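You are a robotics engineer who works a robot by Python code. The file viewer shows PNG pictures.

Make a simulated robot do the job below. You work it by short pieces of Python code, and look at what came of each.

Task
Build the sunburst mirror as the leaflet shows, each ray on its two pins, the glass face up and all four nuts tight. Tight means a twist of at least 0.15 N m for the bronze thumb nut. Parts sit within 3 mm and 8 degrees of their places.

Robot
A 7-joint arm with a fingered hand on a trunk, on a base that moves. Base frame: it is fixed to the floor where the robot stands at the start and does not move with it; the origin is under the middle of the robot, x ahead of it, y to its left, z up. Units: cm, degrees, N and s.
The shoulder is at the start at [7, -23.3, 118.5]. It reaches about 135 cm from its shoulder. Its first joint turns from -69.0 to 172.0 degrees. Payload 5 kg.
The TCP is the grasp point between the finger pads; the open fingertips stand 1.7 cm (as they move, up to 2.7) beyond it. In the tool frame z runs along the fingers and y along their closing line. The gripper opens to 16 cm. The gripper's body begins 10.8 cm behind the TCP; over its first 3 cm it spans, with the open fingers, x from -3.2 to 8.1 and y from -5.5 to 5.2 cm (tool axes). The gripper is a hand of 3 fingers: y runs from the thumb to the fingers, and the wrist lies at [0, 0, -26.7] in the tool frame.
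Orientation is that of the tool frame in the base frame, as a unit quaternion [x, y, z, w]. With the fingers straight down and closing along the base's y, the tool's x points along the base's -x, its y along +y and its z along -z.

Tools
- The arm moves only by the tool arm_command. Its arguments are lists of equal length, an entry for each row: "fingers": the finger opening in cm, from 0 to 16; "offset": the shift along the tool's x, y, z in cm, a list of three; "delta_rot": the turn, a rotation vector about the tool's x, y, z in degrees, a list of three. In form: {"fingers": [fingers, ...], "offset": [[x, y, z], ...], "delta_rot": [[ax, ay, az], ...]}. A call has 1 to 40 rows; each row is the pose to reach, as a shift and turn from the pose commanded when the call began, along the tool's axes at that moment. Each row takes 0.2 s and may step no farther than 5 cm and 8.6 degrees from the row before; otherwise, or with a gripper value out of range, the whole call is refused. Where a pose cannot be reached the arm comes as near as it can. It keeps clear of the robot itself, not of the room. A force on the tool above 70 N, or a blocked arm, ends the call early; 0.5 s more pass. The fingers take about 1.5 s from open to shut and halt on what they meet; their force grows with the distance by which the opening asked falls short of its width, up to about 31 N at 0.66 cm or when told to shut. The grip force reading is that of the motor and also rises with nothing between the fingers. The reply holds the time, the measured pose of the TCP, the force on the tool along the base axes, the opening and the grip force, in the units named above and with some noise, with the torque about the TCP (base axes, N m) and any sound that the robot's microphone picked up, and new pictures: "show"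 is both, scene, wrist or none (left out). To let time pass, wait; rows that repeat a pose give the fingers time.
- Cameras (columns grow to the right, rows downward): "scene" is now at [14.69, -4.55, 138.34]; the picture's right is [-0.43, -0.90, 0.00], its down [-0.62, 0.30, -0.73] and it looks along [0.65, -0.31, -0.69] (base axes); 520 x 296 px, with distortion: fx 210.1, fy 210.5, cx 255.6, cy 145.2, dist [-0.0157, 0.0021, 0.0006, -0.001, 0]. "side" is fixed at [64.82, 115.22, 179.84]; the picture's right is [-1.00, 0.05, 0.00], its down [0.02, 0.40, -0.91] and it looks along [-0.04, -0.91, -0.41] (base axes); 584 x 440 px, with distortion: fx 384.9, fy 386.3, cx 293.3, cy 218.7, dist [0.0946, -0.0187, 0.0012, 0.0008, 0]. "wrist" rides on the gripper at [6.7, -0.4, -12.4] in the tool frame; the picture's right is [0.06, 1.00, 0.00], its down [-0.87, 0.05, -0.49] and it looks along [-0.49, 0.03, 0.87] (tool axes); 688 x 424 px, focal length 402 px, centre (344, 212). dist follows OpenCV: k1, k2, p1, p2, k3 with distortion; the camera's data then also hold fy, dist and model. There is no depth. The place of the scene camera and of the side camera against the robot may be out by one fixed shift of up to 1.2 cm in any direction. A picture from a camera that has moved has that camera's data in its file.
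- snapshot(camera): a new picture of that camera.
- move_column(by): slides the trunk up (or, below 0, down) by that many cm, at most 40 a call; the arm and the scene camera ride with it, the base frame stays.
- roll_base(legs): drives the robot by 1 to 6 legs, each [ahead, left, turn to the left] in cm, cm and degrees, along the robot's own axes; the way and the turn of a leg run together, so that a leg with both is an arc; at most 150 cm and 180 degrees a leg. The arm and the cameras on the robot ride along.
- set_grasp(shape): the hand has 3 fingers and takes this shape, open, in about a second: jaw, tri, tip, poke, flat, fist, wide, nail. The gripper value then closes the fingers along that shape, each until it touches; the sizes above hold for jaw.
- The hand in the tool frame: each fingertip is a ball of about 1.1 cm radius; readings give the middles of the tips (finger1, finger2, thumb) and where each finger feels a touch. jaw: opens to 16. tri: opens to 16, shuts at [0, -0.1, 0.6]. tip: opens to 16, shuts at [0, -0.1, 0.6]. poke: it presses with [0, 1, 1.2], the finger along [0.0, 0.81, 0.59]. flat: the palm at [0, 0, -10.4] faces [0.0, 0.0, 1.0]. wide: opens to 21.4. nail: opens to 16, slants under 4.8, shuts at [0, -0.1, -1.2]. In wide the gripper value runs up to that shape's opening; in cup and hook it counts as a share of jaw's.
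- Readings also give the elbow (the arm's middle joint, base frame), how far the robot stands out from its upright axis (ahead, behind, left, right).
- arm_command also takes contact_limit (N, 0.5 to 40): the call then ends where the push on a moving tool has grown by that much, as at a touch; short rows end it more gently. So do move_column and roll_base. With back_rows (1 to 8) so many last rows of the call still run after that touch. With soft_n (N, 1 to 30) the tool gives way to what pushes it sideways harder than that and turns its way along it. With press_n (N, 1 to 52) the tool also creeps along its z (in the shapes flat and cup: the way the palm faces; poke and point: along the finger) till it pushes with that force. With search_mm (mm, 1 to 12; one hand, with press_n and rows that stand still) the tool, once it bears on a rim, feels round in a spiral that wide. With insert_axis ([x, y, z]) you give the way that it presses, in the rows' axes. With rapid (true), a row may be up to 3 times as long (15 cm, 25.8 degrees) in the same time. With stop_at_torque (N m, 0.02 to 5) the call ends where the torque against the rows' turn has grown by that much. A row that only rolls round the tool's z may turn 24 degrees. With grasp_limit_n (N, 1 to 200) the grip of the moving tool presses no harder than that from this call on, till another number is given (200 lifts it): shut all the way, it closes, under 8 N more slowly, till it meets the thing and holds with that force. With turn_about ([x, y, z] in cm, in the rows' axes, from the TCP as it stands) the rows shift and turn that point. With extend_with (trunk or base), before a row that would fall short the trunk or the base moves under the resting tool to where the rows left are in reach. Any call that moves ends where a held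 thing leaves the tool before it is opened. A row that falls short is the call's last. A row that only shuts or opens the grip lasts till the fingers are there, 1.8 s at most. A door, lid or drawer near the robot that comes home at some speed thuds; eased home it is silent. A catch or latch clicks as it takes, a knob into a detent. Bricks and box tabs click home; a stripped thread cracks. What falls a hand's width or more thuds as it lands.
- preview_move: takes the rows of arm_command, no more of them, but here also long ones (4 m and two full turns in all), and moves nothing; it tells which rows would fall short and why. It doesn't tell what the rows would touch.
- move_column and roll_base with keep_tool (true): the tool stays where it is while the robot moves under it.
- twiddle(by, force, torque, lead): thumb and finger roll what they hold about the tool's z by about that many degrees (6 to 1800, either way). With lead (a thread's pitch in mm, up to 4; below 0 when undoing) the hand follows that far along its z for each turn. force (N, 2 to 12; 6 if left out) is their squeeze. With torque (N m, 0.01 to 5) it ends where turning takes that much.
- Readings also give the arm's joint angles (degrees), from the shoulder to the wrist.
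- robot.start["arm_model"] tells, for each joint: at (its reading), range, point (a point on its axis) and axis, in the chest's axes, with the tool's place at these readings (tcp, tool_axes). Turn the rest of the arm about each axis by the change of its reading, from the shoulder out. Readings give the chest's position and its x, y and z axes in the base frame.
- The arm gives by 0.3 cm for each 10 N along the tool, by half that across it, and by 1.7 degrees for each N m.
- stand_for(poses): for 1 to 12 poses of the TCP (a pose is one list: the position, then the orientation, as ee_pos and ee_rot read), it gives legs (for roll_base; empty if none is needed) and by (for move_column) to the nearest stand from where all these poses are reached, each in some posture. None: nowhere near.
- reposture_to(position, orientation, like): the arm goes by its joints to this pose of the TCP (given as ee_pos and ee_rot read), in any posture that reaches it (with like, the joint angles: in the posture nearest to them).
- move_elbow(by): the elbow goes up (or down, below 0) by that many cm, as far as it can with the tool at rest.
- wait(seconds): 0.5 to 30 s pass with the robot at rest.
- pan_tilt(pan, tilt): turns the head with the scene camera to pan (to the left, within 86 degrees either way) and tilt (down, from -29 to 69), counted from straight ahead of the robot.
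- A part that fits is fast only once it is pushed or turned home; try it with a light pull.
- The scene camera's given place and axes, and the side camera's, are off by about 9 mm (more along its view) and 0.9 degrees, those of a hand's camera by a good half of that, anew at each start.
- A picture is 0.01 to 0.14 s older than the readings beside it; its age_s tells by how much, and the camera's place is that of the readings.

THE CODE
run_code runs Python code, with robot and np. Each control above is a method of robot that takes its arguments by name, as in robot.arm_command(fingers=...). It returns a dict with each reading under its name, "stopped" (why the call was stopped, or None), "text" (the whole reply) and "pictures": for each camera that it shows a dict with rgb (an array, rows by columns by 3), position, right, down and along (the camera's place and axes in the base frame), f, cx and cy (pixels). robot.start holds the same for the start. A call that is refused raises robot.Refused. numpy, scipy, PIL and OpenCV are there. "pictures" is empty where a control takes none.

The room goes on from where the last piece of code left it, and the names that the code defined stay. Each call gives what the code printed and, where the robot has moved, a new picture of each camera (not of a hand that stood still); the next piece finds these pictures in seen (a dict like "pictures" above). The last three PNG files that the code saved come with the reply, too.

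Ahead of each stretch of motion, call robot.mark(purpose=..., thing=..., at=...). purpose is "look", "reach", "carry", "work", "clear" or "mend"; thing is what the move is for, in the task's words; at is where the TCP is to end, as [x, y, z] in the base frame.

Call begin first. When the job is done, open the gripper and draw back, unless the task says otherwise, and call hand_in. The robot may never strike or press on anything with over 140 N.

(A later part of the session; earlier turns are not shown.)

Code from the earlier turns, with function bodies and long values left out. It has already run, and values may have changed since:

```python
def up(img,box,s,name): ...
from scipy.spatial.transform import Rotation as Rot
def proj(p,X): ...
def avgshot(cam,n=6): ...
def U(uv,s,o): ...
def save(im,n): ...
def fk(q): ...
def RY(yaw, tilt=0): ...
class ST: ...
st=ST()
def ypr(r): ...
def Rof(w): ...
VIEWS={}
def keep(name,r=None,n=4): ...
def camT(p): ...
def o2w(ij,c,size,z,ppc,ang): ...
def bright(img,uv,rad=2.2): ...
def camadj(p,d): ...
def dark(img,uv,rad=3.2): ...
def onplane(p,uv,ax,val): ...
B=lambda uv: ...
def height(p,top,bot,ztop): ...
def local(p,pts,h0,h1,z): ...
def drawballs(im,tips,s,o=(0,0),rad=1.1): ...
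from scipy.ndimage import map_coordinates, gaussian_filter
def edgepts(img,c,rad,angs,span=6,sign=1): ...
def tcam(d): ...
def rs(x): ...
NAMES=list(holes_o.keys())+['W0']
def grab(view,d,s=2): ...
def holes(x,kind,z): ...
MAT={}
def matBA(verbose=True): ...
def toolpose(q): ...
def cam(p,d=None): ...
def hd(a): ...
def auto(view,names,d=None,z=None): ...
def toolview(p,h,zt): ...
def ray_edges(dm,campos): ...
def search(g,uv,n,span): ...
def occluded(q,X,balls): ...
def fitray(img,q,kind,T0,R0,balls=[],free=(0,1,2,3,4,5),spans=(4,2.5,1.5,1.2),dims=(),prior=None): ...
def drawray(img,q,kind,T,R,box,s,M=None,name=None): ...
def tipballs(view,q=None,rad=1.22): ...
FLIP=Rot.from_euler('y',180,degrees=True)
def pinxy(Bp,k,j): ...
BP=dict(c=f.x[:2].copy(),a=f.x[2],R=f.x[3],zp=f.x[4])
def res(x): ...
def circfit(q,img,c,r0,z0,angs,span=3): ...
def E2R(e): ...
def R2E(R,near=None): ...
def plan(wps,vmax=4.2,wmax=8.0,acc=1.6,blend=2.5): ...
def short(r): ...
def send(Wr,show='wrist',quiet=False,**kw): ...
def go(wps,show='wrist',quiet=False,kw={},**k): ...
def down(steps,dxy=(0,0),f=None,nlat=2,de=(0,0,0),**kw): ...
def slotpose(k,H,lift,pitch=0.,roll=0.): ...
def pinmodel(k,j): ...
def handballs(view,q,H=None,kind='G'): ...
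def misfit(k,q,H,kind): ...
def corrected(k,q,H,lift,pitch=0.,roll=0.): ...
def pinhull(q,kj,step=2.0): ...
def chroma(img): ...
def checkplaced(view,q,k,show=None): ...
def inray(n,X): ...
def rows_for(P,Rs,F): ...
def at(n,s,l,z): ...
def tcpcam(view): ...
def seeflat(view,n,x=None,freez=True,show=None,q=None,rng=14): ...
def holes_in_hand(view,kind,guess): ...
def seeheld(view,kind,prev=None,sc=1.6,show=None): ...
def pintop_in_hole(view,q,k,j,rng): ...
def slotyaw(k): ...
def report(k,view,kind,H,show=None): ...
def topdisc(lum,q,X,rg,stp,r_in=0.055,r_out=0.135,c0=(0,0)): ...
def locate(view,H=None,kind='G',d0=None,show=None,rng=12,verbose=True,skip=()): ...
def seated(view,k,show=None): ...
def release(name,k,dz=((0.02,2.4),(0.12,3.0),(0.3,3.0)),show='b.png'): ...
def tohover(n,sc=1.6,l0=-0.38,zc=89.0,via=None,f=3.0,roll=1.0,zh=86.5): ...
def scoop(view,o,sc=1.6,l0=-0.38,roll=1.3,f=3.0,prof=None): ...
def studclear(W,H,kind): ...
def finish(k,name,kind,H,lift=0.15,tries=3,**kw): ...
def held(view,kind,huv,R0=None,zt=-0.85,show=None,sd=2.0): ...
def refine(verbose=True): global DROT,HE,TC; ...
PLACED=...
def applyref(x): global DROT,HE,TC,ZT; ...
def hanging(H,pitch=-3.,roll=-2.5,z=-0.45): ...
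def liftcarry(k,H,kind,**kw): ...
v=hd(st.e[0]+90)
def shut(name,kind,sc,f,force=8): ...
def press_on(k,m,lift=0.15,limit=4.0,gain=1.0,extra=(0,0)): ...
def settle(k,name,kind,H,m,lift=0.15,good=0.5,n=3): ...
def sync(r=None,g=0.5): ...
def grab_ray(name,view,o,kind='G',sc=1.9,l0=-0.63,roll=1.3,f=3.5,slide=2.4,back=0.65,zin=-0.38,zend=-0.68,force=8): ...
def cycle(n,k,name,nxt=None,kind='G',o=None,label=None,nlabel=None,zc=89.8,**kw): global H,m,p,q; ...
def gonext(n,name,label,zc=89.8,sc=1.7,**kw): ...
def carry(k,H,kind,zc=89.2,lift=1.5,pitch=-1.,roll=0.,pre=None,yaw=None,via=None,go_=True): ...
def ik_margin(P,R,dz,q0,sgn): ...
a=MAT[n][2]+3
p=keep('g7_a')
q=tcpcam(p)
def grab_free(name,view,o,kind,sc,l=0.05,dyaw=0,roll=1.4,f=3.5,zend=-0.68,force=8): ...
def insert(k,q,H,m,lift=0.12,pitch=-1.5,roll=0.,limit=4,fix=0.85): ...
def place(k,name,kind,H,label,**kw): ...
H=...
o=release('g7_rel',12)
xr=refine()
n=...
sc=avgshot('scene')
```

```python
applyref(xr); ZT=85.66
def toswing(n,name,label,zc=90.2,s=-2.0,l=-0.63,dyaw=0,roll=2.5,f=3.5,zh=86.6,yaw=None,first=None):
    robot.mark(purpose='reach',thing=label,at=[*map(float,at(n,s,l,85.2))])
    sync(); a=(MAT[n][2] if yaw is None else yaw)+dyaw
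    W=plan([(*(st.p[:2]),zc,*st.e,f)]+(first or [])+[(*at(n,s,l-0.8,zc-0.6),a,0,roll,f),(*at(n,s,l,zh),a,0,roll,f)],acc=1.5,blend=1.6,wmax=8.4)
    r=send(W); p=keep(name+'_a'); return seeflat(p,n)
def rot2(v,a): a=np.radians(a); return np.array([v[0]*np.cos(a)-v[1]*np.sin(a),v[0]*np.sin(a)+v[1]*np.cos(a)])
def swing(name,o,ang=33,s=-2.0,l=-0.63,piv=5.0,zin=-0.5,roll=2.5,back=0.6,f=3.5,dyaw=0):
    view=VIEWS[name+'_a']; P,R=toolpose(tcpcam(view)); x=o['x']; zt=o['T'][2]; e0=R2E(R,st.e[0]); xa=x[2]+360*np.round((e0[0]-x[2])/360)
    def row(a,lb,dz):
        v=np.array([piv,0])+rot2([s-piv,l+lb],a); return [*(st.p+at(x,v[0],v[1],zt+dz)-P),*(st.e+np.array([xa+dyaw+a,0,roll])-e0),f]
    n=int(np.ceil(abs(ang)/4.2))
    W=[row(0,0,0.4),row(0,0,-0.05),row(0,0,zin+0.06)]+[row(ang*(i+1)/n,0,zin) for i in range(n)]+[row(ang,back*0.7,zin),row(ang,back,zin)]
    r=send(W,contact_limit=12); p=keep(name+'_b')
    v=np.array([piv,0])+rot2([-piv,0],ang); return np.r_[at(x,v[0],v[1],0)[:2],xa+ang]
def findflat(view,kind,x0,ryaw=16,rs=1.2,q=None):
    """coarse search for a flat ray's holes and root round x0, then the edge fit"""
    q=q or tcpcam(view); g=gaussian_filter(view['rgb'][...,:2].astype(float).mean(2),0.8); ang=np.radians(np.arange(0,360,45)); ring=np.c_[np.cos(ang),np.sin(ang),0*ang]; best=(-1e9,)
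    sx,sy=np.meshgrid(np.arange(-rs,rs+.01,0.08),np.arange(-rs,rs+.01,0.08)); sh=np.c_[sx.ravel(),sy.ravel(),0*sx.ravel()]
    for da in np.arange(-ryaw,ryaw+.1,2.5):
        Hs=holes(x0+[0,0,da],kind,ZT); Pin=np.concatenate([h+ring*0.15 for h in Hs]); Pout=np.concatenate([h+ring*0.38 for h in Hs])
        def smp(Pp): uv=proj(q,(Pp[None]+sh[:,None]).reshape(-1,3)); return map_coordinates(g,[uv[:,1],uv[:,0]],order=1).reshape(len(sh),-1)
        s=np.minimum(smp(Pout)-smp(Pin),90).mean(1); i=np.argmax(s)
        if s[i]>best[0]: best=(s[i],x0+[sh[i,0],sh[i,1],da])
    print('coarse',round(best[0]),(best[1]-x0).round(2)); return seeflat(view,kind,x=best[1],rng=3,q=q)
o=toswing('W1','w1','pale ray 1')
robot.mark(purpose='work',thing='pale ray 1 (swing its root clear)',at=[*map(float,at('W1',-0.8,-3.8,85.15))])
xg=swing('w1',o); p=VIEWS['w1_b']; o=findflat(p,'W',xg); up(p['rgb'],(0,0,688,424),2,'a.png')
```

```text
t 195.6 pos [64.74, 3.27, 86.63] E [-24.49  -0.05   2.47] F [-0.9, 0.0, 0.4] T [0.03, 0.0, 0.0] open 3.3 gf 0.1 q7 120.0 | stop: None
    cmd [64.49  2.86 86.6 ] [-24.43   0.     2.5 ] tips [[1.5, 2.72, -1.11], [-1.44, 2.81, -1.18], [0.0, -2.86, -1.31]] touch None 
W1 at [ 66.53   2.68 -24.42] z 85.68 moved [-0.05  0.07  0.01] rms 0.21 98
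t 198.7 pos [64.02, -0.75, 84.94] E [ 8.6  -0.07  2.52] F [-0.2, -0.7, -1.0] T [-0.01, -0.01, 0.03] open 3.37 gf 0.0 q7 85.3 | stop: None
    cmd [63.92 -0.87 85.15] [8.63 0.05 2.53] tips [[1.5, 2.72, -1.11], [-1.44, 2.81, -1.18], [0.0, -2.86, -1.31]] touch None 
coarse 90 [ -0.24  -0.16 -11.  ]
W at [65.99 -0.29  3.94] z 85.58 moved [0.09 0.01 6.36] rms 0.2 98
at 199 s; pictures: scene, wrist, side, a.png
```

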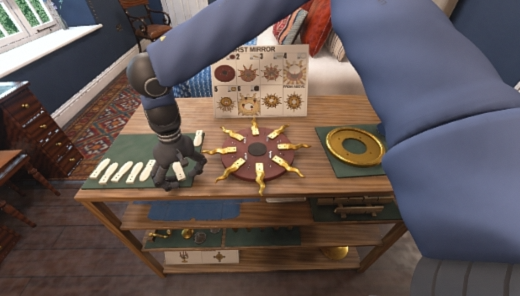

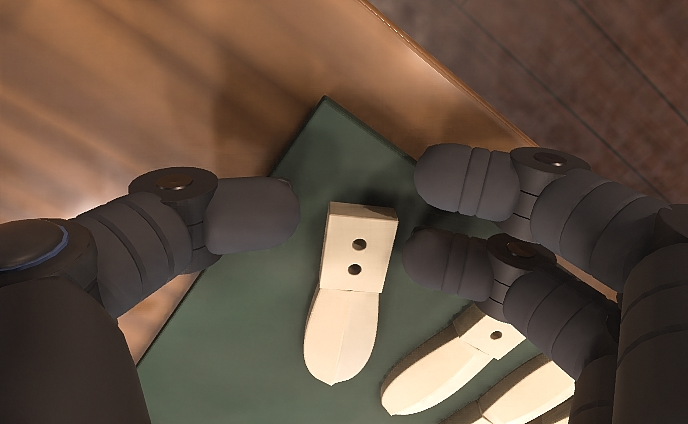

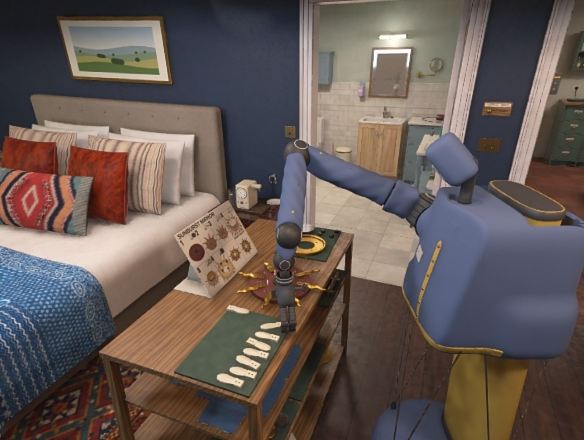

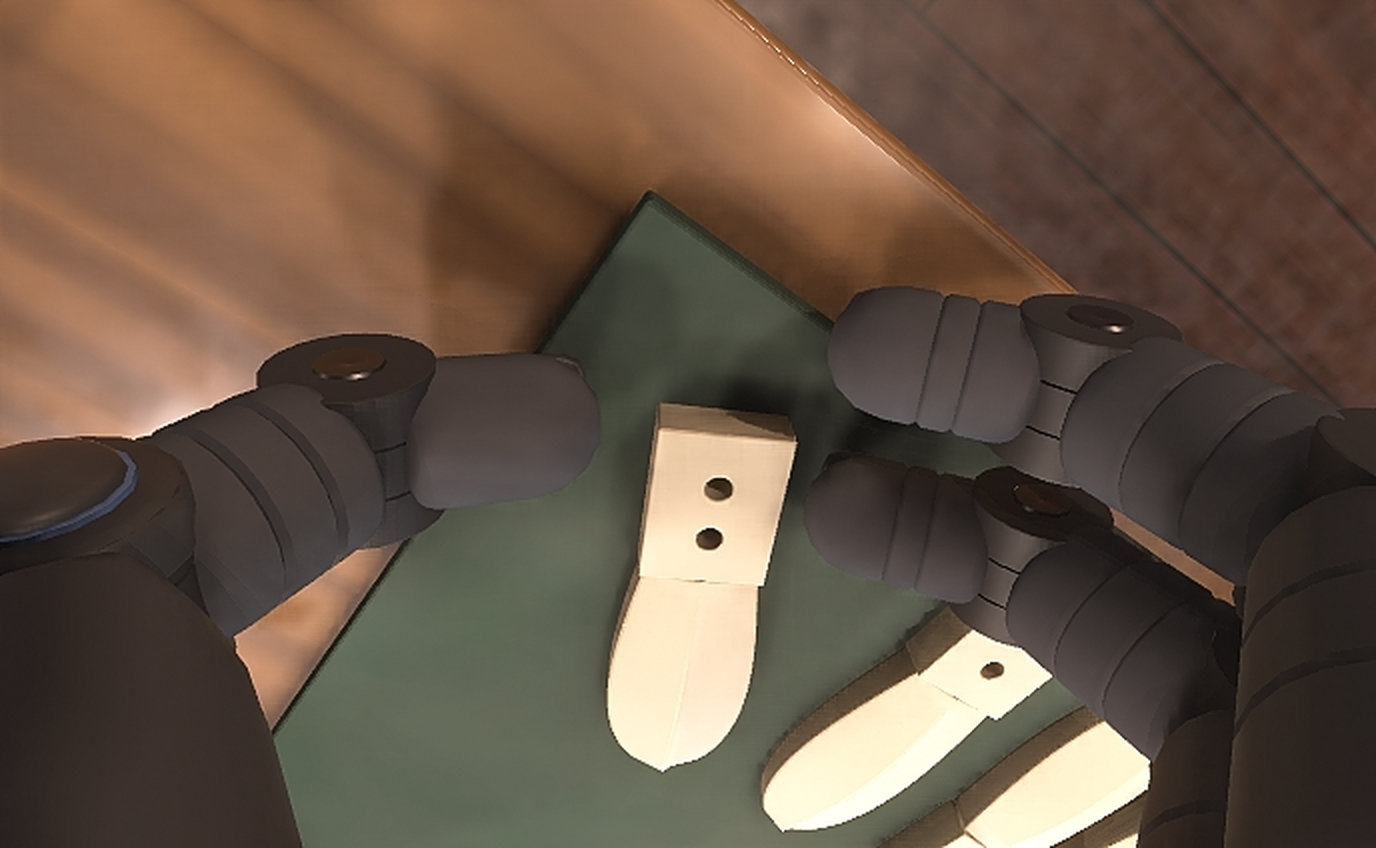

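```python
def raytop(kind):
    P=[[s,l,0] for s in np.arange(-1.65,1.55,0.2) for l in np.linspace(-1.2,1.2,9)]
    if kind=='W':
        ss=[1.5,2.2,3,4,4.8,5.6,6.4,7,7.38]; w=np.array([1.22,1.28,1.4,1.53,1.55,1.47,1.2,0.75,0.1]); c=0*w; he=[-.13,-.17,-.2,-.25,-.28,-.3,-.33,-.36,-.38]; hr=[0.05,0.3,0.43,0.43,0.38,0.28,0.1,-0.1,-0.3]
    else:
        ss=[1.5,2.2,3,3.6,4.3,5,5.8,6.5,7.3,8,8.8,9.6,10.3,10.9]; L=np.array([1.3,1.35,1.45,1.35,0.9,0.6,0.7,1.0,1.15,0.9,0.2,-0.15,0.05,0.1]); Rr=np.array([-1.3,-1.15,-1.03,-1.08,-1.35,-1.5,-1.25,-0.7,-0.4,-0.5,-0.8,-0.85,-0.5,-0.1]); w=(L-Rr)/2;c=(L+Rr)/2
        he=np.linspace(-.13,-.45,len(ss)); hr=[0.05,0.3,0.45,0.47,0.45,0.4,0.33,0.27,0.2,0.1,0,-0.1,-0.2,-0.35]
    for s in np.arange(1.5,ss[-1],0.2):
        ww,cc,e_,r_=[np.interp(s,ss,a) for a in(w,c,he,hr)]
        for u in np.linspace(-1,1,9): P.append([s,cc+u*ww,r_+(e_-r_)*abs(u)])
    return np.array(P)
RT={k:raytop(k) for k in 'GW'}
def handspheres(f=None,tips=None):
    tips=tips if tips is not None else [[1.5,f/2+1.05,-1.17],[-1.5,f/2+1.05,-1.17],[0,-f/2-1.22,-1.3]]; S_=[]
    for i,t in enumerate(tips):
        sg=1 if i<2 else -1; a=np.radians(21 if i<2 else 10); t=np.array(t,float); kn=t+2.4*np.array([0,sg*np.cos(a),-np.sin(a)])
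        for u in np.linspace(0,1,8): S_.append([*(t+(kn-t)*u),1.1+0.1*u,i])
        for u in np.linspace(0.3,4,8): S_.append([*(kn+u*np.array([0,sg*0.74,-0.67])),1.25,i])
    return np.array(S_)
def gap(P,R,S_,pts):
    C=P+R.apply(S_[:,:3]); dd=np.linalg.norm(C[:,None]-pts[None],axis=2).min(1)-S_[:,3]; return np.array([dd[S_[:,4]==i].min() for i in range(3)]).round(2)
def flatpts(x,kind,z): return Rot.from_euler('z',x[2],degrees=True).apply(RT[kind])+np.r_[x[:2],z]
zt=o['T'][2]
for sc_ in(1.2,1.6,2.0):
    print(sc_,gap(at(o['x'],sc_,0.05,zt-0.9),E2R([o['x'][2],0,1.4]),handspheres(3.5),flatpts(MAT['W2'],'W',zt)),gap(at(o['x'],sc_,-0.15,zt-0.9),E2R([o['x'][2]+3,0,1.4]),handspheres(3.5),flatpts(MAT['W2'],'W',zt)))
# room between the gold rays when setting a pale ray
gp=np.concatenate([flatpts(np.r_[BP['c']+BP['R']*hd(BP['a']+22.5*k),BP['a']+22.5*k],'G',BP['z0']+1.02) for k in(4,6)])
for sc_,zt_ in((1.2,-0.4),(1.6,-0.42),(2.2,-0.5),(3,-0.6)):
    Hh=dict(T=np.array([sc_,-0.3,zt_]),R=FLIP*Rot.from_euler('ZYX',[2,-3.5,-3],degrees=True))
    for pt,rl in((-1.5,0),(-4,-3)):
        Pp,Rp=slotpose(5,Hh,0.3,pt,rl); print(sc_,pt,rl,gap(Pp,Rp,handspheres(tips=[[1.5,1.65,-1.17],[-1.5,1.9,-1.17],[0,-2.3,-1.3]]),gp),gap(Pp,Rp,handspheres(2.8),gp))
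```

```text
1.2 [0.94 0.11 6.76] [1.25 0.19 6.84]
1.6 [0.77 0.02 6.55] [1.05 0.12 6.63]
2.0 [ 0.64 -0.02  6.34] [0.9  0.04 6.43]
1.2 -1.5 0 [ 0.12  0.51 -0.18] [ 0.06  0.33 -0.22]
1.2 -4 -3 [-0.03  0.36  0.11] [-0.09  0.18  0.07]
1.6 -1.5 0 [ 0.16  0.48 -0.28] [ 0.03  0.3  -0.32]
1.6 -4 -3 [0.02 0.35 0.02] [-0.1   0.17 -0.02]
2.2 -1.5 0 [ 0.16  0.44 -0.48] [-0.06  0.25 -0.52]
2.2 -4 -3 [ 0.03  0.32 -0.15] [-0.18  0.14 -0.2 ]
3 -1.5 0 [ 0.22  0.48 -0.54] [ 0.    0.29 -0.65]
3 -4 -3 [ 0.11  0.37 -0.21] [-0.11  0.18 -0.28]
at 199 s; pictures: none, as the robot has not moved
```

```python
def grab_along(name,view,o,kind='W',sc=1.4,l=-0.02,dyaw=0.5,roll=1.4,f=3.5,zend=-0.72,force=8):
    P,R=toolpose(tcpcam(view)); x=o['x']; zt=o['T'][2]; e0=R2E(R,st.e[0]); xa=x[2]+360*np.round((e0[0]-x[2])/360); de=np.array([xa+dyaw,0,roll])-e0
    d0=P[:2]-x[:2]; s0=d0@hd(x[2]); z0=max(P[2]-zt,-0.5); n=max(3,int(np.ceil(abs(sc-s0)/0.9)))
    u=(1-np.cos(np.pi*np.arange(1,n+2)/(n+1)))/2
    W=[[*(st.p+at(x,s0+(sc-s0)*a,l,zt+z0+(zend-z0)*max(0,a-0.6)/0.4)-P),*(st.e+de*min(1,(i+1)/1.5)),f] for i,a in enumerate(u)]
    r=send(W,show=None)
    t=r.get('touch') or []
    if r['stopped'] or any(a is not None and abs(a[1])<f/2+0.6 for a in t): print('ON THE RAY'); return None
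    return shut(name,kind,sc,f,force)
robot.mark(purpose='reach',thing='pale ray 1',at=[*map(float,at(o['x'],1.4,0,84.7))])
H=grab_along('w1',p,o)
if H:
    robot.mark(purpose='carry',thing='pale ray 1',at=[*map(float,BP['c']+10.7*hd(slotyaw(5))),86.5])
    r=down([-0.15,-0.35,-0.6,-0.7,-0.6]); p=keep('w1_up'); H=seeheld(p,'W',hanging(H),show='a.png')
```

```text
t 200.2 pos [67.51, -0.14, 84.96] E [4.48 0.29 1.5 ] F [-0.5, -0.1, 0.0] T [-0.01, -0.01, -0.02] open 3.37 gf 0.1 q7 86.4 | stop: None
    cmd [67.28 -0.33 85.07] [4.47 0.12 1.4 ] tips [[1.5, 2.72, -1.11], [-1.44, 2.81, -1.18], [0.0, -2.86, -1.31]] touch None 
t 202.5 pos [67.66, -0.19, 84.73] E [4.36 0.17 1.61] F [0.6, -0.8, 3.0] T [0.01, 0.0, 0.0] open 2.0 gf 7.9 q7 86.4 | stop: None
    cmd [67.28 -0.33 84.73] [4.47 0.12 1.4 ] tips [[1.56, 1.93, -1.19], [-1.5, 1.95, -1.2], [-0.02, -2.38, -1.4]] touch [[1.46, 0.96, -1.03], [-1.73, 1.16, -0.74], [0.03, -1.41, -1.11]] 
held T [ 1.5  -0.25 -0.98] yaw,pitch,roll [ 0.7 -0.8 -1.8] rms 0.19 88
grasp ok
t 204.0 pos [67.45, -0.25, 86.98] E [4.36 0.29 1.5 ] F [0.2, -0.1, 0.3] T [-0.02, -0.01, -0.02] open 1.88 gf 7.8 q7 86.5 | stop: None
    cmd [67.28 -0.33 87.13] [4.47 0.12 1.4 ] tips [[1.45, 1.78, -1.17], [-1.5, 1.95, -1.2], [-0.01, -2.25, -1.41]] touch [[1.69, 1.12, -0.26], [-2.17, 1.3, -0.18], [-0.06, -1.25, -0.71]] 
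held T [ 1.49 -0.12 -0.54] yaw,pitch,roll [  0.2  -4.6 -11.3] rms 0.17 93
at 204 s; pictures: scene, wrist, side, a.png
```

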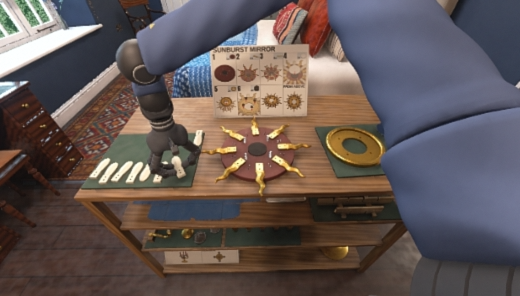

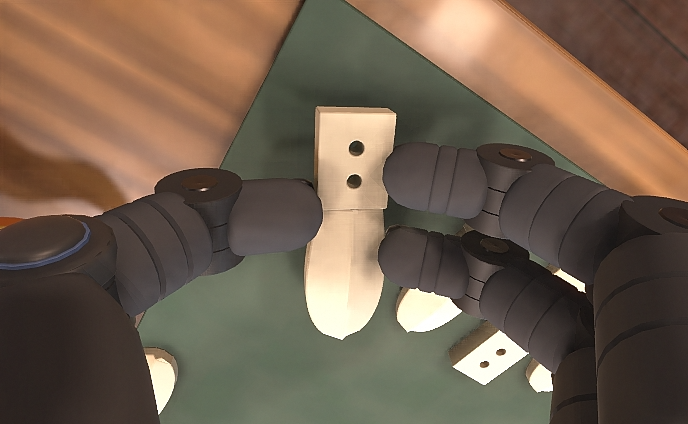

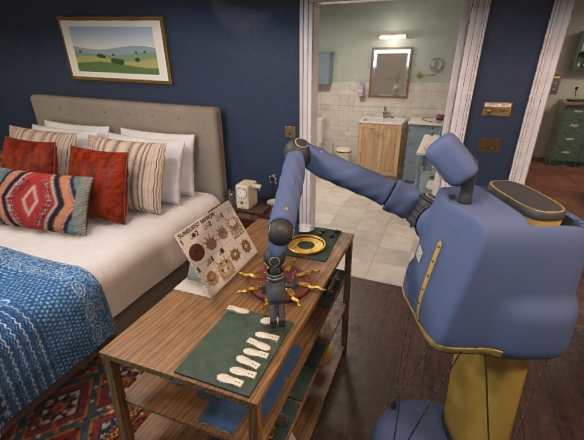

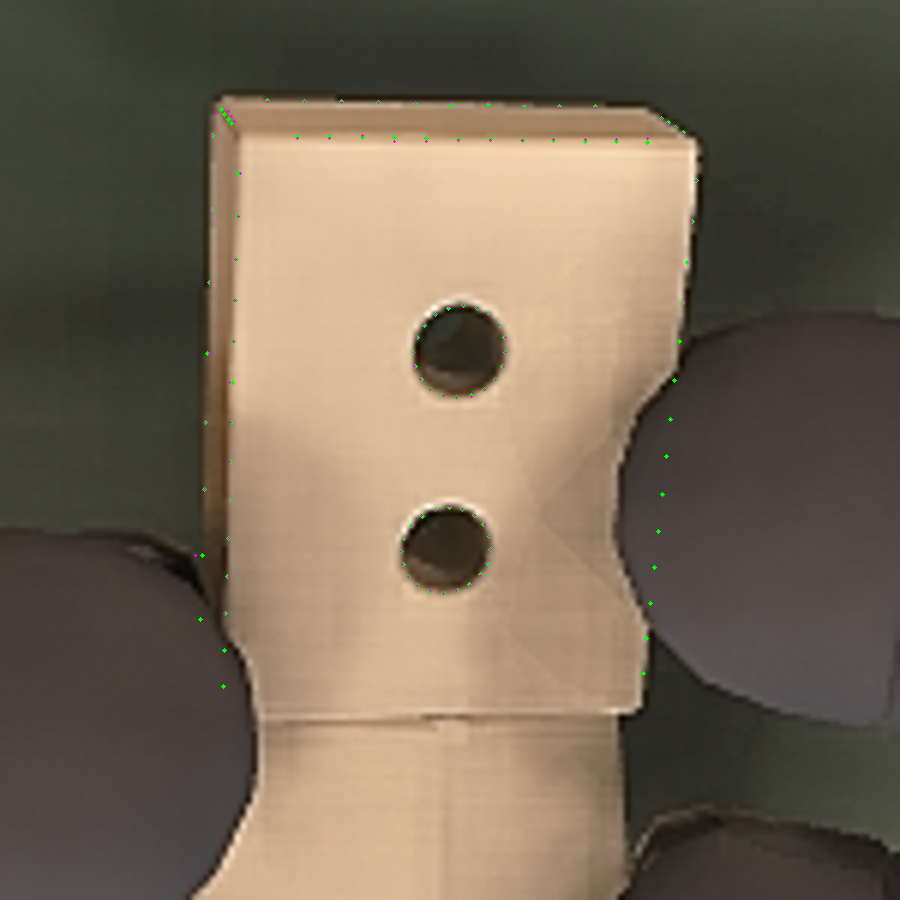

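```python
def goldpts(k):
    out=[]
    for kk in((k-1)%16,(k+1)%16):
        pl=PLACED[kk]; out.append(pl['R'].apply(RT['G'])+np.r_[pl['T'][:2],BP['z0']+1.02])
    return np.concatenate(out)
def besttilt(k,H,tips,verbose=True,lam=0.028):
    gp=goldpts(k); S_=handspheres(tips=tips); best=None; body=np.array([[s,l,-0.96] for s in(-1.65,1.5,4.2) for l in(-1.25,1.25)])
    for pt in np.arange(-6,-0.9,1.0):
        for rl in np.arange(-9,6.1,1.5):
            if np.hypot(pt,rl)>9: continue
            Pp,Rp=slotpose(k,H,0.0,pt,rl); C=Pp+Rp.apply(S_[:,:3]); dh2=((C[:,None,:2]-gp[None,:,:2])**2).sum(2); r2=S_[:,3:4]**2
            need=np.where(dh2<r2,gp[None,:,2]+np.sqrt(np.clip(r2-dh2,0,None))-C[:,2:3],-9).max()
            Rw=Rot.from_euler('ZYX',[0,pt,rl],degrees=True); need=max(need,-(Rw.apply(body+[0,0,0.96]))[:,2].min()+0.06,0.1)
            c=need+lam*np.hypot(pt+1.5,rl)
            if best is None or c<best[0]: best=(c,pt,rl,need)
    if verbose: print('tilt pitch,roll,lift',np.round(best[1:],2))
    return best[1:]
k=5; pt,rl,need=besttilt(k,H,st.last['fingertips'])
r=carry(k,H,'W',zc=89.4,lift=1.55,pitch=pt,roll=rl)
p=keep('w1_hover'); H,q,m,ee=report(k,p,'W',H,'a.png'); pt,rl,need=besttilt(k,H,st.last['fingertips'])
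```

```text
tilt pitch,roll,lift [-4.   -7.5   0.64]
carry z 89.4 stud gap 1.88 rows 15 every row is in reach
t 207.5 pos [65.43, -17.09, 87.85] E [91.56  0.68  3.98] F [1.1, -0.4, -0.8] T [0.01, -0.01, 0.02] open 1.8 gf 8.0 q7 -11.6 | stop: None
    cmd [ 65.27 -17.34  87.76] [91.43  0.65  3.79] tips [[1.45, 1.78, -1.17], [-1.51, 1.85, -1.16], [-0.01, -2.25, -1.41]] touch [[1.95, 1.06, -0.28], [-2.16, 1.29, -0.23], [-0.29, -1.31, -0.49]] 
held T [ 1.49 -0.11 -0.54] yaw,pitch,roll [  0.1  -5.3 -11.3] rms 0.2 93
locate d [-0.06  0.08 -0.04 -0.01 -0.08 -0.07] t3.0:-0.0,-0.1 t3.1:0.0,0.1 t7.0:0.1,0.1 t7.1:0.1,0.0 T4.0:0.0,0.0 T4.1:-0.0,-0.1 T6.0:-0.2,-0.1
MISFIT rad/tang/lift [[0.16, -0.14, 1.52], [0.15, -0.14, 1.6]] ypr [-0.1 -4.6 -7.2]
tilt pitch,roll,lift [-4.   -7.5   0.65]
at 207 s; pictures: scene, wrist, side, a.png
```

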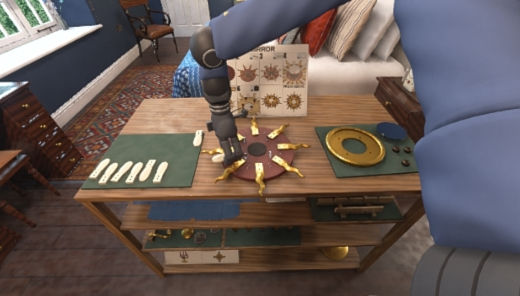

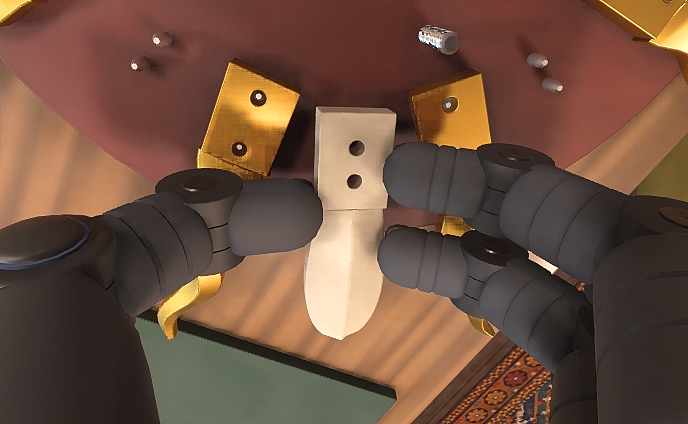

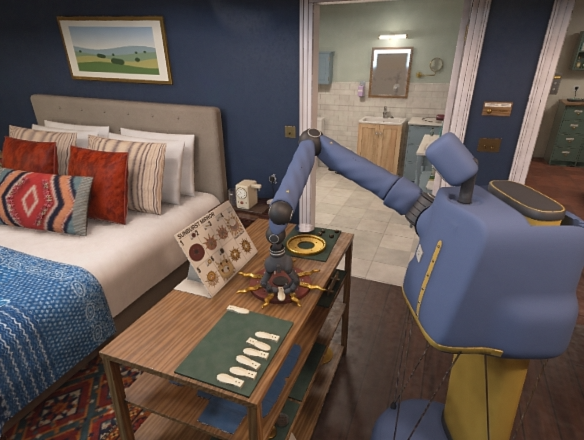

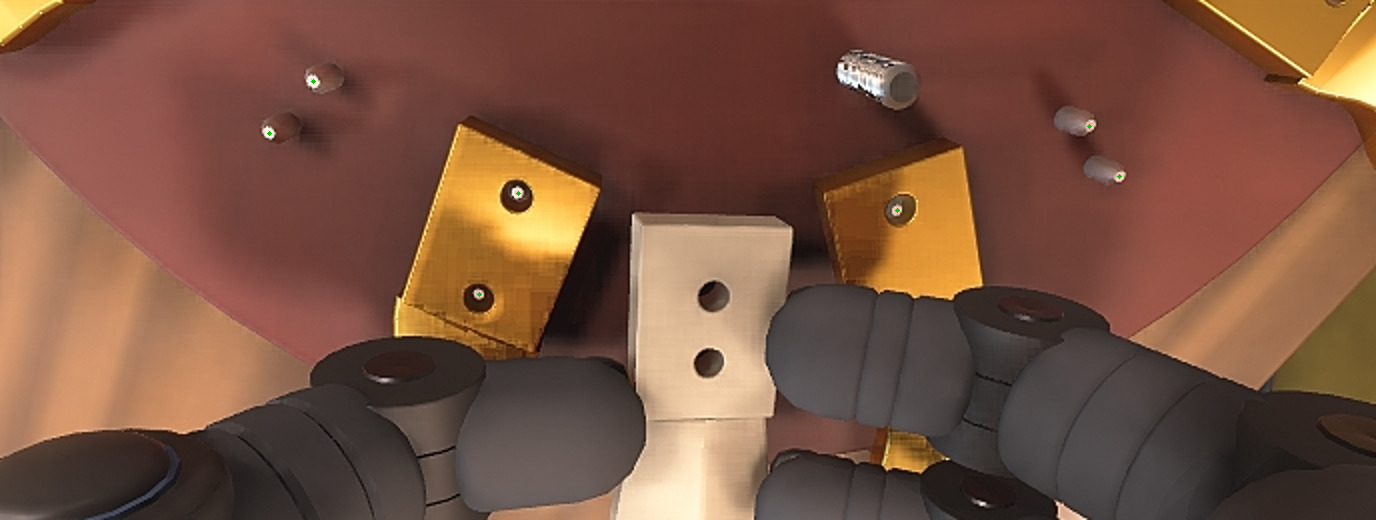

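```python
import inspect
names=['insert','press_on','settle','finish','place','release','report','corrected','misfit','locate','carry','liftcarry','seated','checkplaced','besttilt','seeheld','held','hanging','toswing','swing','findflat','seeflat','grab_along','grab_free','shut','down','plan','go','send','keep','slotpose','slotyaw','at','handspheres','gap','ortho','up','save','proj','tri','onz','onplane','circfit','topdisc','cam','tcpcam','toolpose','inray']
robot.mark(purpose='carry',thing='pale ray',at=[*map(float,st.p[:2]),86.6])
r=insert(5,q,H,m,lift=0.3,pitch=pt,roll=rl,limit=4)
p=keep('w1_down'); H,q,m,ee=report(5,p,'W',H,'a.png')
print(r['stopped'],r.get('touch'),r['ft_force'])
```

```text
t 209.5 pos [65.14, -17.35, 86.66] E [91.65  0.92  3.42] F [0.5, 2.0, 3.5] T [-0.01, -0.04, 0.04] open 1.8 gf 7.8 q7 -11.4 | stop: None
    cmd [ 65.12 -17.49  86.49] [91.46  1.12  3.56] tips [[1.45, 1.78, -1.17], [-1.51, 1.85, -1.16], [-0.01, -2.25, -1.41]] touch [[1.75, 1.05, -0.38], [-2.12, 1.35, -0.16], [-0.01, -1.59, -0.55]] 
held T [ 1.48 -0.12 -0.57] yaw,pitch,roll [  0.1  -5.2 -11.5] rms 0.21 93
locate d [-0.04  0.06 -0.08  0.1  -0.03  0.08] t3.0:-0.0,-0.0 t3.1:0.1,0.1 t7.0:0.2,0.0 t7.1:-0.1,0.0 T4.0:-0.1,-0.1 T4.1:-0.0,-0.1
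MISFIT rad/tang/lift [[-0.03, 0.02, 0.52], [-0.03, 0.02, 0.6]] ypr [ 0.  -4.3 -8. ]
None [[1.75, 1.05, -0.38], [-2.12, 1.35, -0.16], [-0.01, -1.59, -0.55]] [0.5, 2.0, 3.5]
at 210 s; pictures: scene, wrist, side, a.png
```

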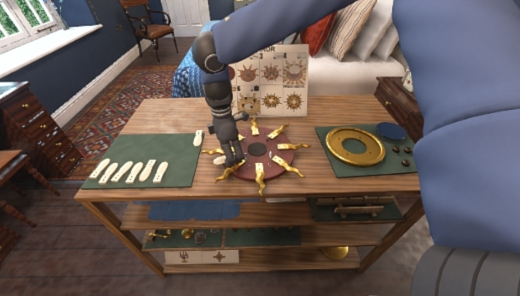

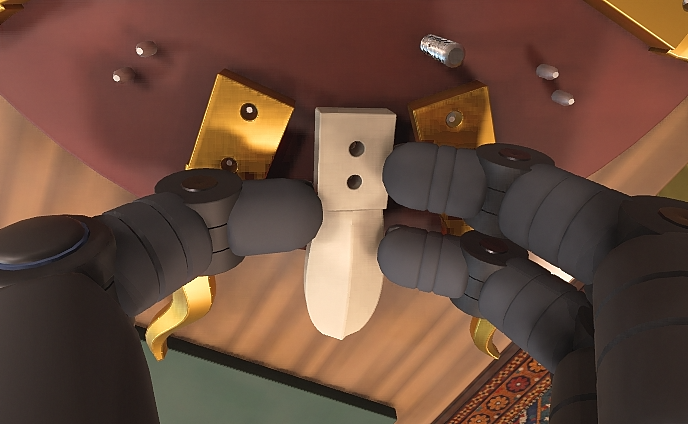

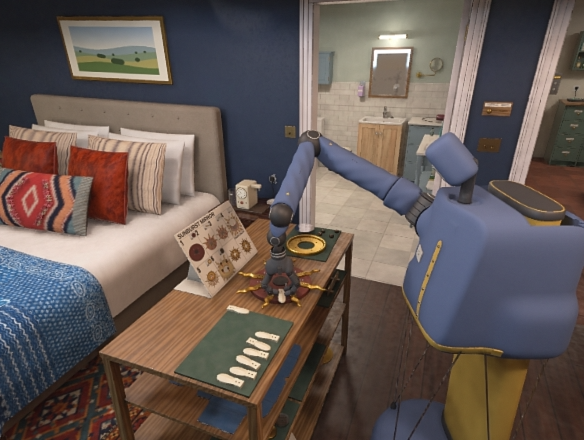

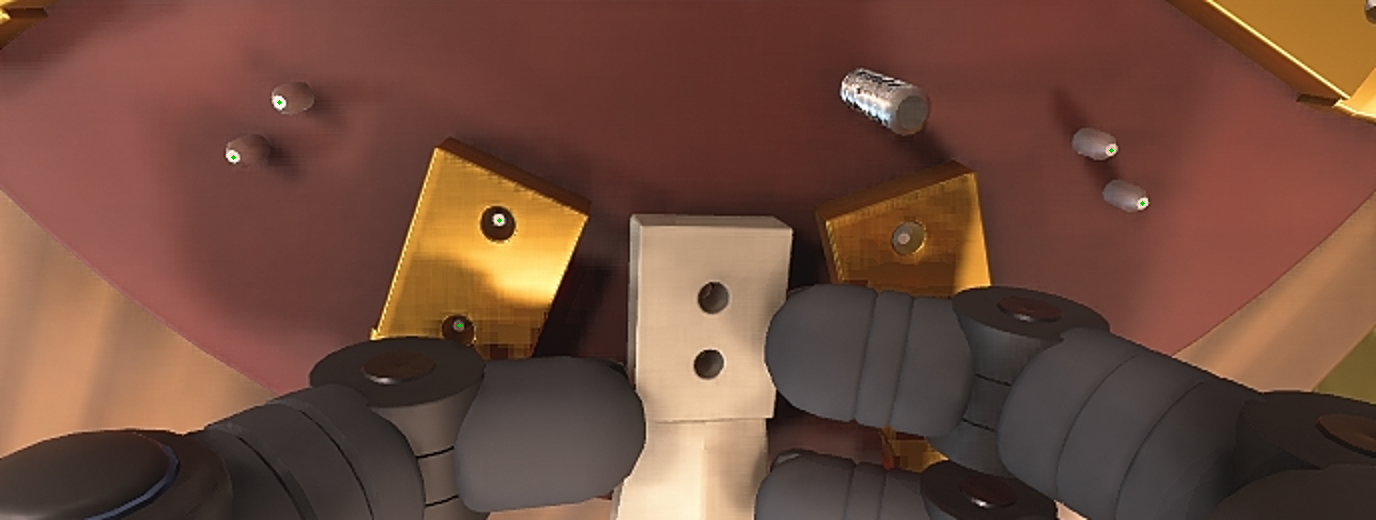

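```python
print(VIEWS['w1_hover']['r'].get('touch'),VIEWS['w1_hover']['r']['ft_force'])
robot.mark(purpose='clear',thing='pale ray',at=[*map(float,st.p[:2]),87.0])
o=release('w1_rel',5,dz=((0.08,2.3),(0.25,2.8),(0.5,3.0)))
```

```text
[[1.95, 1.06, -0.28], [-2.16, 1.29, -0.23], [-0.29, -1.31, -0.49]] [1.1, -0.4, -0.8]
t 211.0 pos [65.22, -17.45, 87.17] E [91.57  0.93  3.42] F [0.3, -0.2, 0.2] T [-0.01, 0.01, 0.0] open 3.02 gf 0.0 q7 -11.3 | stop: None
    cmd [ 65.12 -17.49  86.99] [91.46  1.12  3.56] tips [[1.51, 2.52, -1.17], [-1.51, 2.64, -1.19], [-0.06, -2.84, -1.41]] touch None 
locate d [-0.04  0.15 -0.07 -0.02 -0.02 -0.05] t3.0:-0.1,-0.1 t3.1:0.2,0.2 t7.0:0.1,0.1 t7.1:0.0,-0.1 T4.0:-0.0,-0.0 T4.1:-0.2,-0.2
slot 5 radial -0.04 tang 0.03 lift 0.10 ypr [-0.4 -0.1 -0.7] rms 0.16 98
at 211 s; pictures: scene, wrist, side, b.png
```

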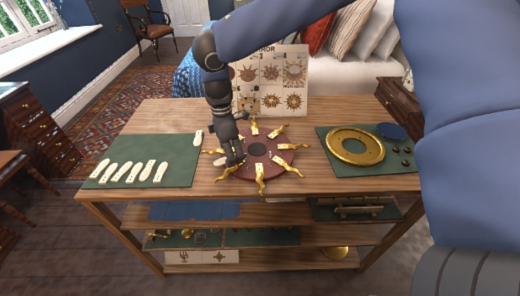

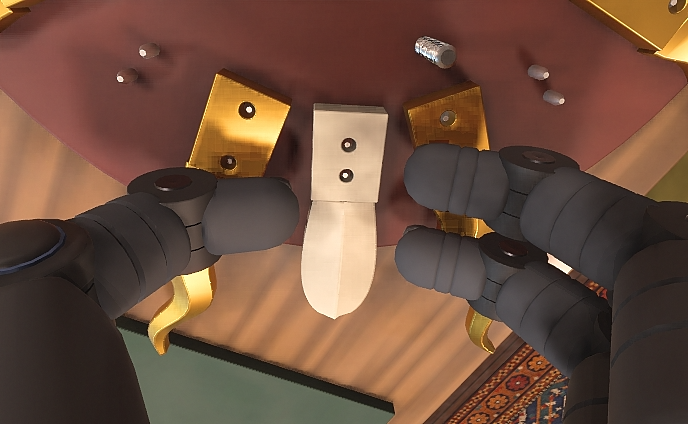

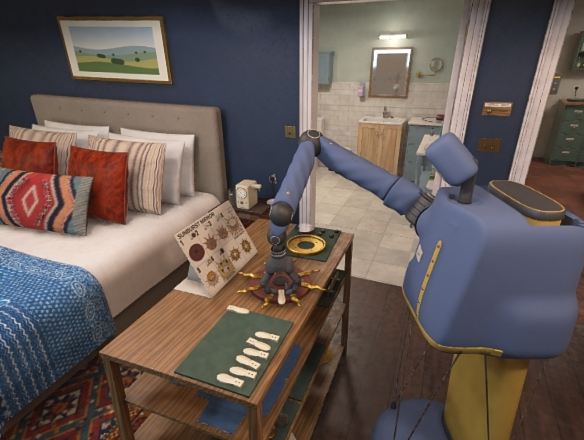

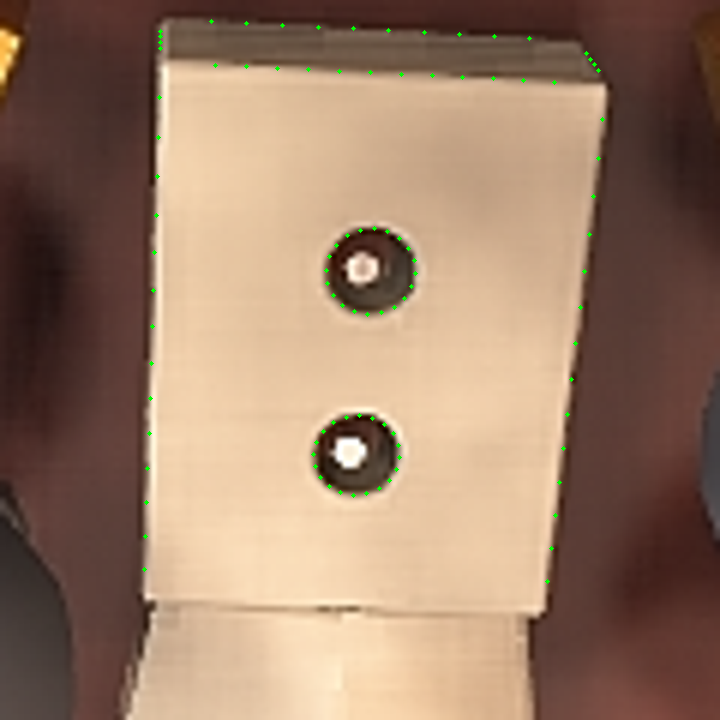

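```python
print({k:np.round(v,2).tolist() for k,v in MAT.items() if k[0]=='W'})
o=toswing('W2','w2','pale ray')
```

```text
{'W1': [66.58, 2.61, -24.43], 'W2': [68.37, 6.62, -24.08], 'W3': [76.1, 8.16, 149.32], 'W4': [71.98, 14.67, -24.35], 'W5': [74.64, 18.94, -36.58], 'W6': [75.59, 22.73, -22.22], 'W7': [79.31, 25.69, -28.89], 'W0': [84.98, -11.12, 158.69]}
t 215.2 pos [66.21, 6.91, 86.42] E [-24.13  -0.17   2.5 ] F [-0.8, 0.4, 0.3] T [0.03, 0.03, -0.01] open 3.34 gf 0.0 q7 118.7 | stop: None
    cmd [66.29  6.86 86.6 ] [-24.08   0.     2.5 ] tips [[1.48, 2.75, -1.15], [-1.44, 2.79, -1.12], [-0.06, -2.84, -1.41]] touch None 
W2 at [ 68.37   6.67 -24.1 ] z 85.73 moved [-0.    0.05 -0.02] rms 0.21 98
at 215 s; pictures: scene, wrist, side
```

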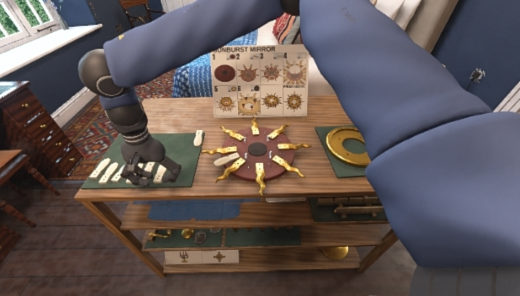

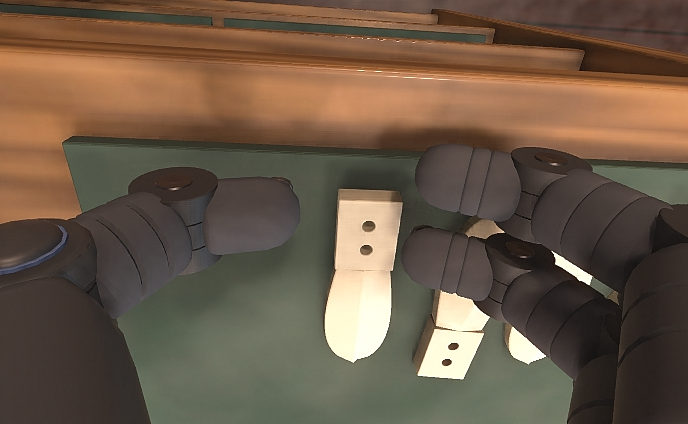

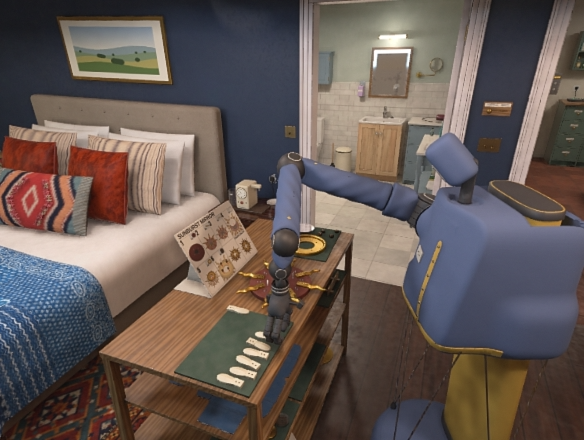

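```python
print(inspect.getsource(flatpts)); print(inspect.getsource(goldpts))
x=o['x']; S_=handspheres(3.5)
pts=np.concatenate([flatpts(MAT[n]) if 'n' not in inspect.signature(flatpts).parameters else flatpts(n) for n in ('W3','W4')])
for a in (0,8,16,24,33):
    v=np.array([5,0])+rot2([-7,-0.63],a); P=at(x,v[0],v[1],ZT-0.5); print(a,gap(P,E2R([x[2]+a,0,2.5]),S_,pts))
v=np.array([5,0])+rot2([-5,0],33); xg=np.r_[at(x,v[0],v[1],0)[:2],x[2]+33]
for sc in (1.4,1.8): print('grab',sc,gap(at(xg,sc,0,ZT-0.72),E2R([xg[2],0,1.4]),S_,pts))
```

```text
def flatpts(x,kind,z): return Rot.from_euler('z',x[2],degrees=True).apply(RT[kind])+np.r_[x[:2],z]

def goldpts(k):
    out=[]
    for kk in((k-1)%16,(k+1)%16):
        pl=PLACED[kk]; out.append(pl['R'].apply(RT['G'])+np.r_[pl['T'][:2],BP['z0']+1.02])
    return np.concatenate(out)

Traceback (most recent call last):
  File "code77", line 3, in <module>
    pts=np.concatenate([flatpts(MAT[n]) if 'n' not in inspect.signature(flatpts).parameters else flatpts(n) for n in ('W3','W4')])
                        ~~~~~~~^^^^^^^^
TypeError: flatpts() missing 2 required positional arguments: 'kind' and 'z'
at 215 s; pictures: none, as the robot has not moved
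```

```python
x=o['x']; S_=handspheres(3.5)
pts=np.concatenate([flatpts(MAT[n],'W',ZT) for n in ('W3','W4')]); print(RT['W'][:,2].max(),RT['G'][:,2].max())
for a in (0,8,16,24,33):
    v=np.array([5,0])+rot2([-7,-0.63],a); P=at(x,v[0],v[1],ZT-0.5); print(a,gap(P,E2R([x[2]+a,0,2.5]),S_,pts))
v=np.array([5,0])+rot2([-5,0],33); xg=np.r_[at(x,v[0],v[1],0)[:2],x[2]+33]
for sc in (1.4,1.8): print('grab',sc,gap(at(xg,sc,0,ZT-0.72),E2R([xg[2],0,1.4]),S_,pts))
print(VIEWS['w1_shut']['r']['touch'],VIEWS['w1_shut']['r']['fingertips'] if 'fingertips' in VIEWS['w1_shut']['r'] else VIEWS['w1_shut']['r'].keys())
_=seeheld(VIEWS['w1_shut'],'W',sc=1.4)
```

```text
0.43 0.46714285714285714
0 [2.3  0.71 6.81]
8 [3.09 1.14 7.52]
16 [3.93 1.7  8.19]
24 [4.81 2.39 8.76]
33 [5.81 3.23 9.34]
grab 1.4 [2.53 0.65 6.88]
grab 1.8 [2.22 0.51 6.68]
[[1.46, 0.96, -1.03], [-1.73, 1.16, -0.74], [0.03, -1.41, -1.11]] [[1.56, 1.93, -1.19], [-1.5, 1.95, -1.2], [-0.02, -2.38, -1.4]]
held T [ 1.5  -0.25 -0.98] yaw,pitch,roll [ 0.7 -0.8 -1.8] rms 0.19 88
at 215 s; pictures: none, as the robot has not moved
```

```python
robot.mark(purpose='work',thing='pale ray',at=[*map(float,at(xg,-2,0,85.2))])
xg=swing('w2',o); o=findflat(VIEWS['w2_b'],'W',xg)
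for sc in (1.4,1.8): print('grab',sc,gap(at(o['x'],sc,0,ZT-0.72),E2R([o['x'][2],0,1.4]),S_,pts))
```

```text
t 218.2 pos [66.15, 3.45, 85.24] E [8.95 0.15 2.43] F [-0.9, -0.1, 0.0] T [0.02, 0.04, 0.0] open 3.34 gf 0.1 q7 84.0 | stop: None
    cmd [66.1   3.47 85.41] [8.95 0.17 2.5 ] tips [[1.48, 2.75, -1.15], [-1.44, 2.79, -1.12], [-0.06, -2.84, -1.41]] touch None 
coarse 90 [  0.08   0.08 -13.5 ]
W at [68.02  3.92  2.73] z 85.69 moved [-0.05 -0.02  7.33] rms 0.14 98
grab 1.4 [2.06 0.56 7.11]
grab 1.8 [1.78 0.47 6.94]
at 218 s; pictures: scene, wrist, side
```

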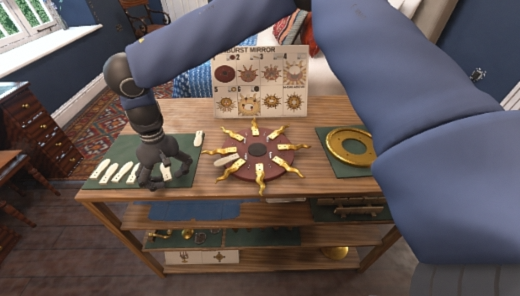

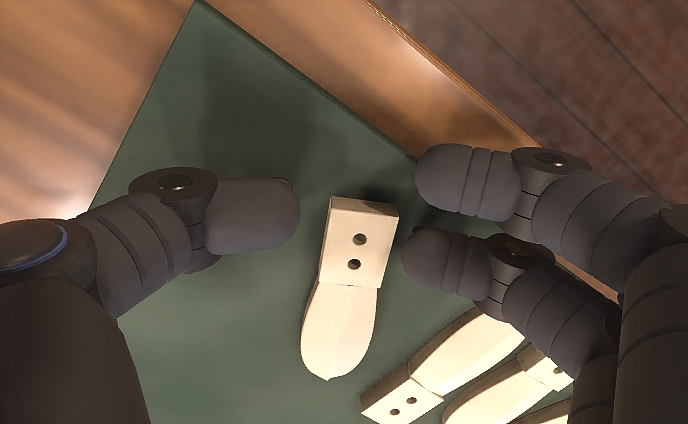

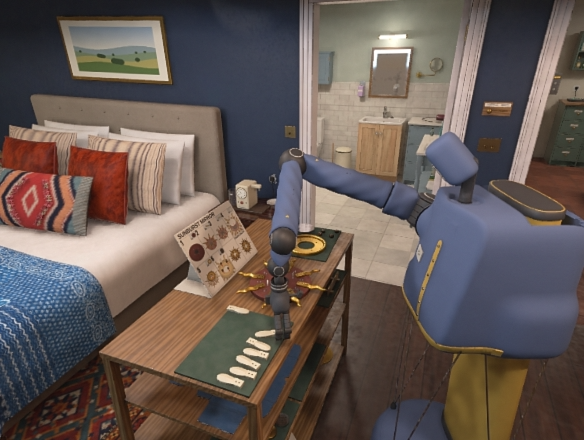

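```python
robot.mark(purpose='reach',thing='pale ray',at=[*map(float,at(o['x'],1.75,0,85.0))])
H=grab_along('w2',VIEWS['w2_b'],o,sc=1.75)
if H is not None:
    robot.mark(purpose='carry',thing='pale ray',at=[*map(float,BP['c']+10.9*hd(slotyaw(7))),86.6])
    sync(); r=down([-0.15,-0.35,-0.6,-0.7,-0.6]); p=keep('w2_up'); H=seeheld(p,'W',hanging(H),show='a.png')
    pt,rl,need=besttilt(7,H,r['fingertips'])
```

```text
t 219.7 pos [69.66, 3.92, 85.0] E [2.98 0.19 1.38] F [-0.1, -1.0, 0.0] T [0.03, 0.0, -0.02] open 3.34 gf 0.1 q7 86.2 | stop: None
    cmd [69.72  4.   85.14] [3.23 0.01 1.48] tips [[1.48, 2.75, -1.15], [-1.44, 2.79, -1.12], [-0.06, -2.84, -1.41]] touch None 
t 222.0 pos [69.71, 3.95, 84.88] E [2.98 0.19 1.38] F [-0.2, 0.3, 3.6] T [-0.04, -0.01, -0.04] open 1.83 gf 8.2 q7 86.2 | stop: None
    cmd [69.72  4.   84.88] [3.23 0.01 1.48] tips [[1.52, 1.86, -1.18], [-1.46, 1.88, -1.26], [-0.03, -2.32, -1.31]] touch [[1.5, 1.12, -1.01], [-1.52, 1.28, -0.68], [-0.41, -1.47, -0.49]] 
held T [ 1.9  -0.19 -0.9 ] yaw,pitch,roll [-1.8 -0.7 -0.6] rms 0.18 89
grasp ok
t 224.1 pos [69.77, 3.88, 87.1] E [2.98 0.19 1.38] F [1.5, -0.3, 0.0] T [0.01, -0.03, 0.01] open 1.64 gf 8.0 q7 86.1 | stop: None
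    cmd [69.71  3.95 87.28] [3.11 0.1  1.43] tips [[1.49, 1.87, -1.25], [-1.47, 1.92, -1.06], [-0.03, -2.32, -1.31]] touch [[1.79, 1.09, -0.32], [-1.96, 1.11, -0.22], [-0.59, -1.57, -0.19]] 
held T [ 1.9  -0.16 -0.39] yaw,pitch,roll [-0.8 -4.5 -3.9] rms 0.21 91
tilt pitch,roll,lift [-5.  -4.5  0.3]
at 224 s; pictures: scene, wrist, side, a.png
```

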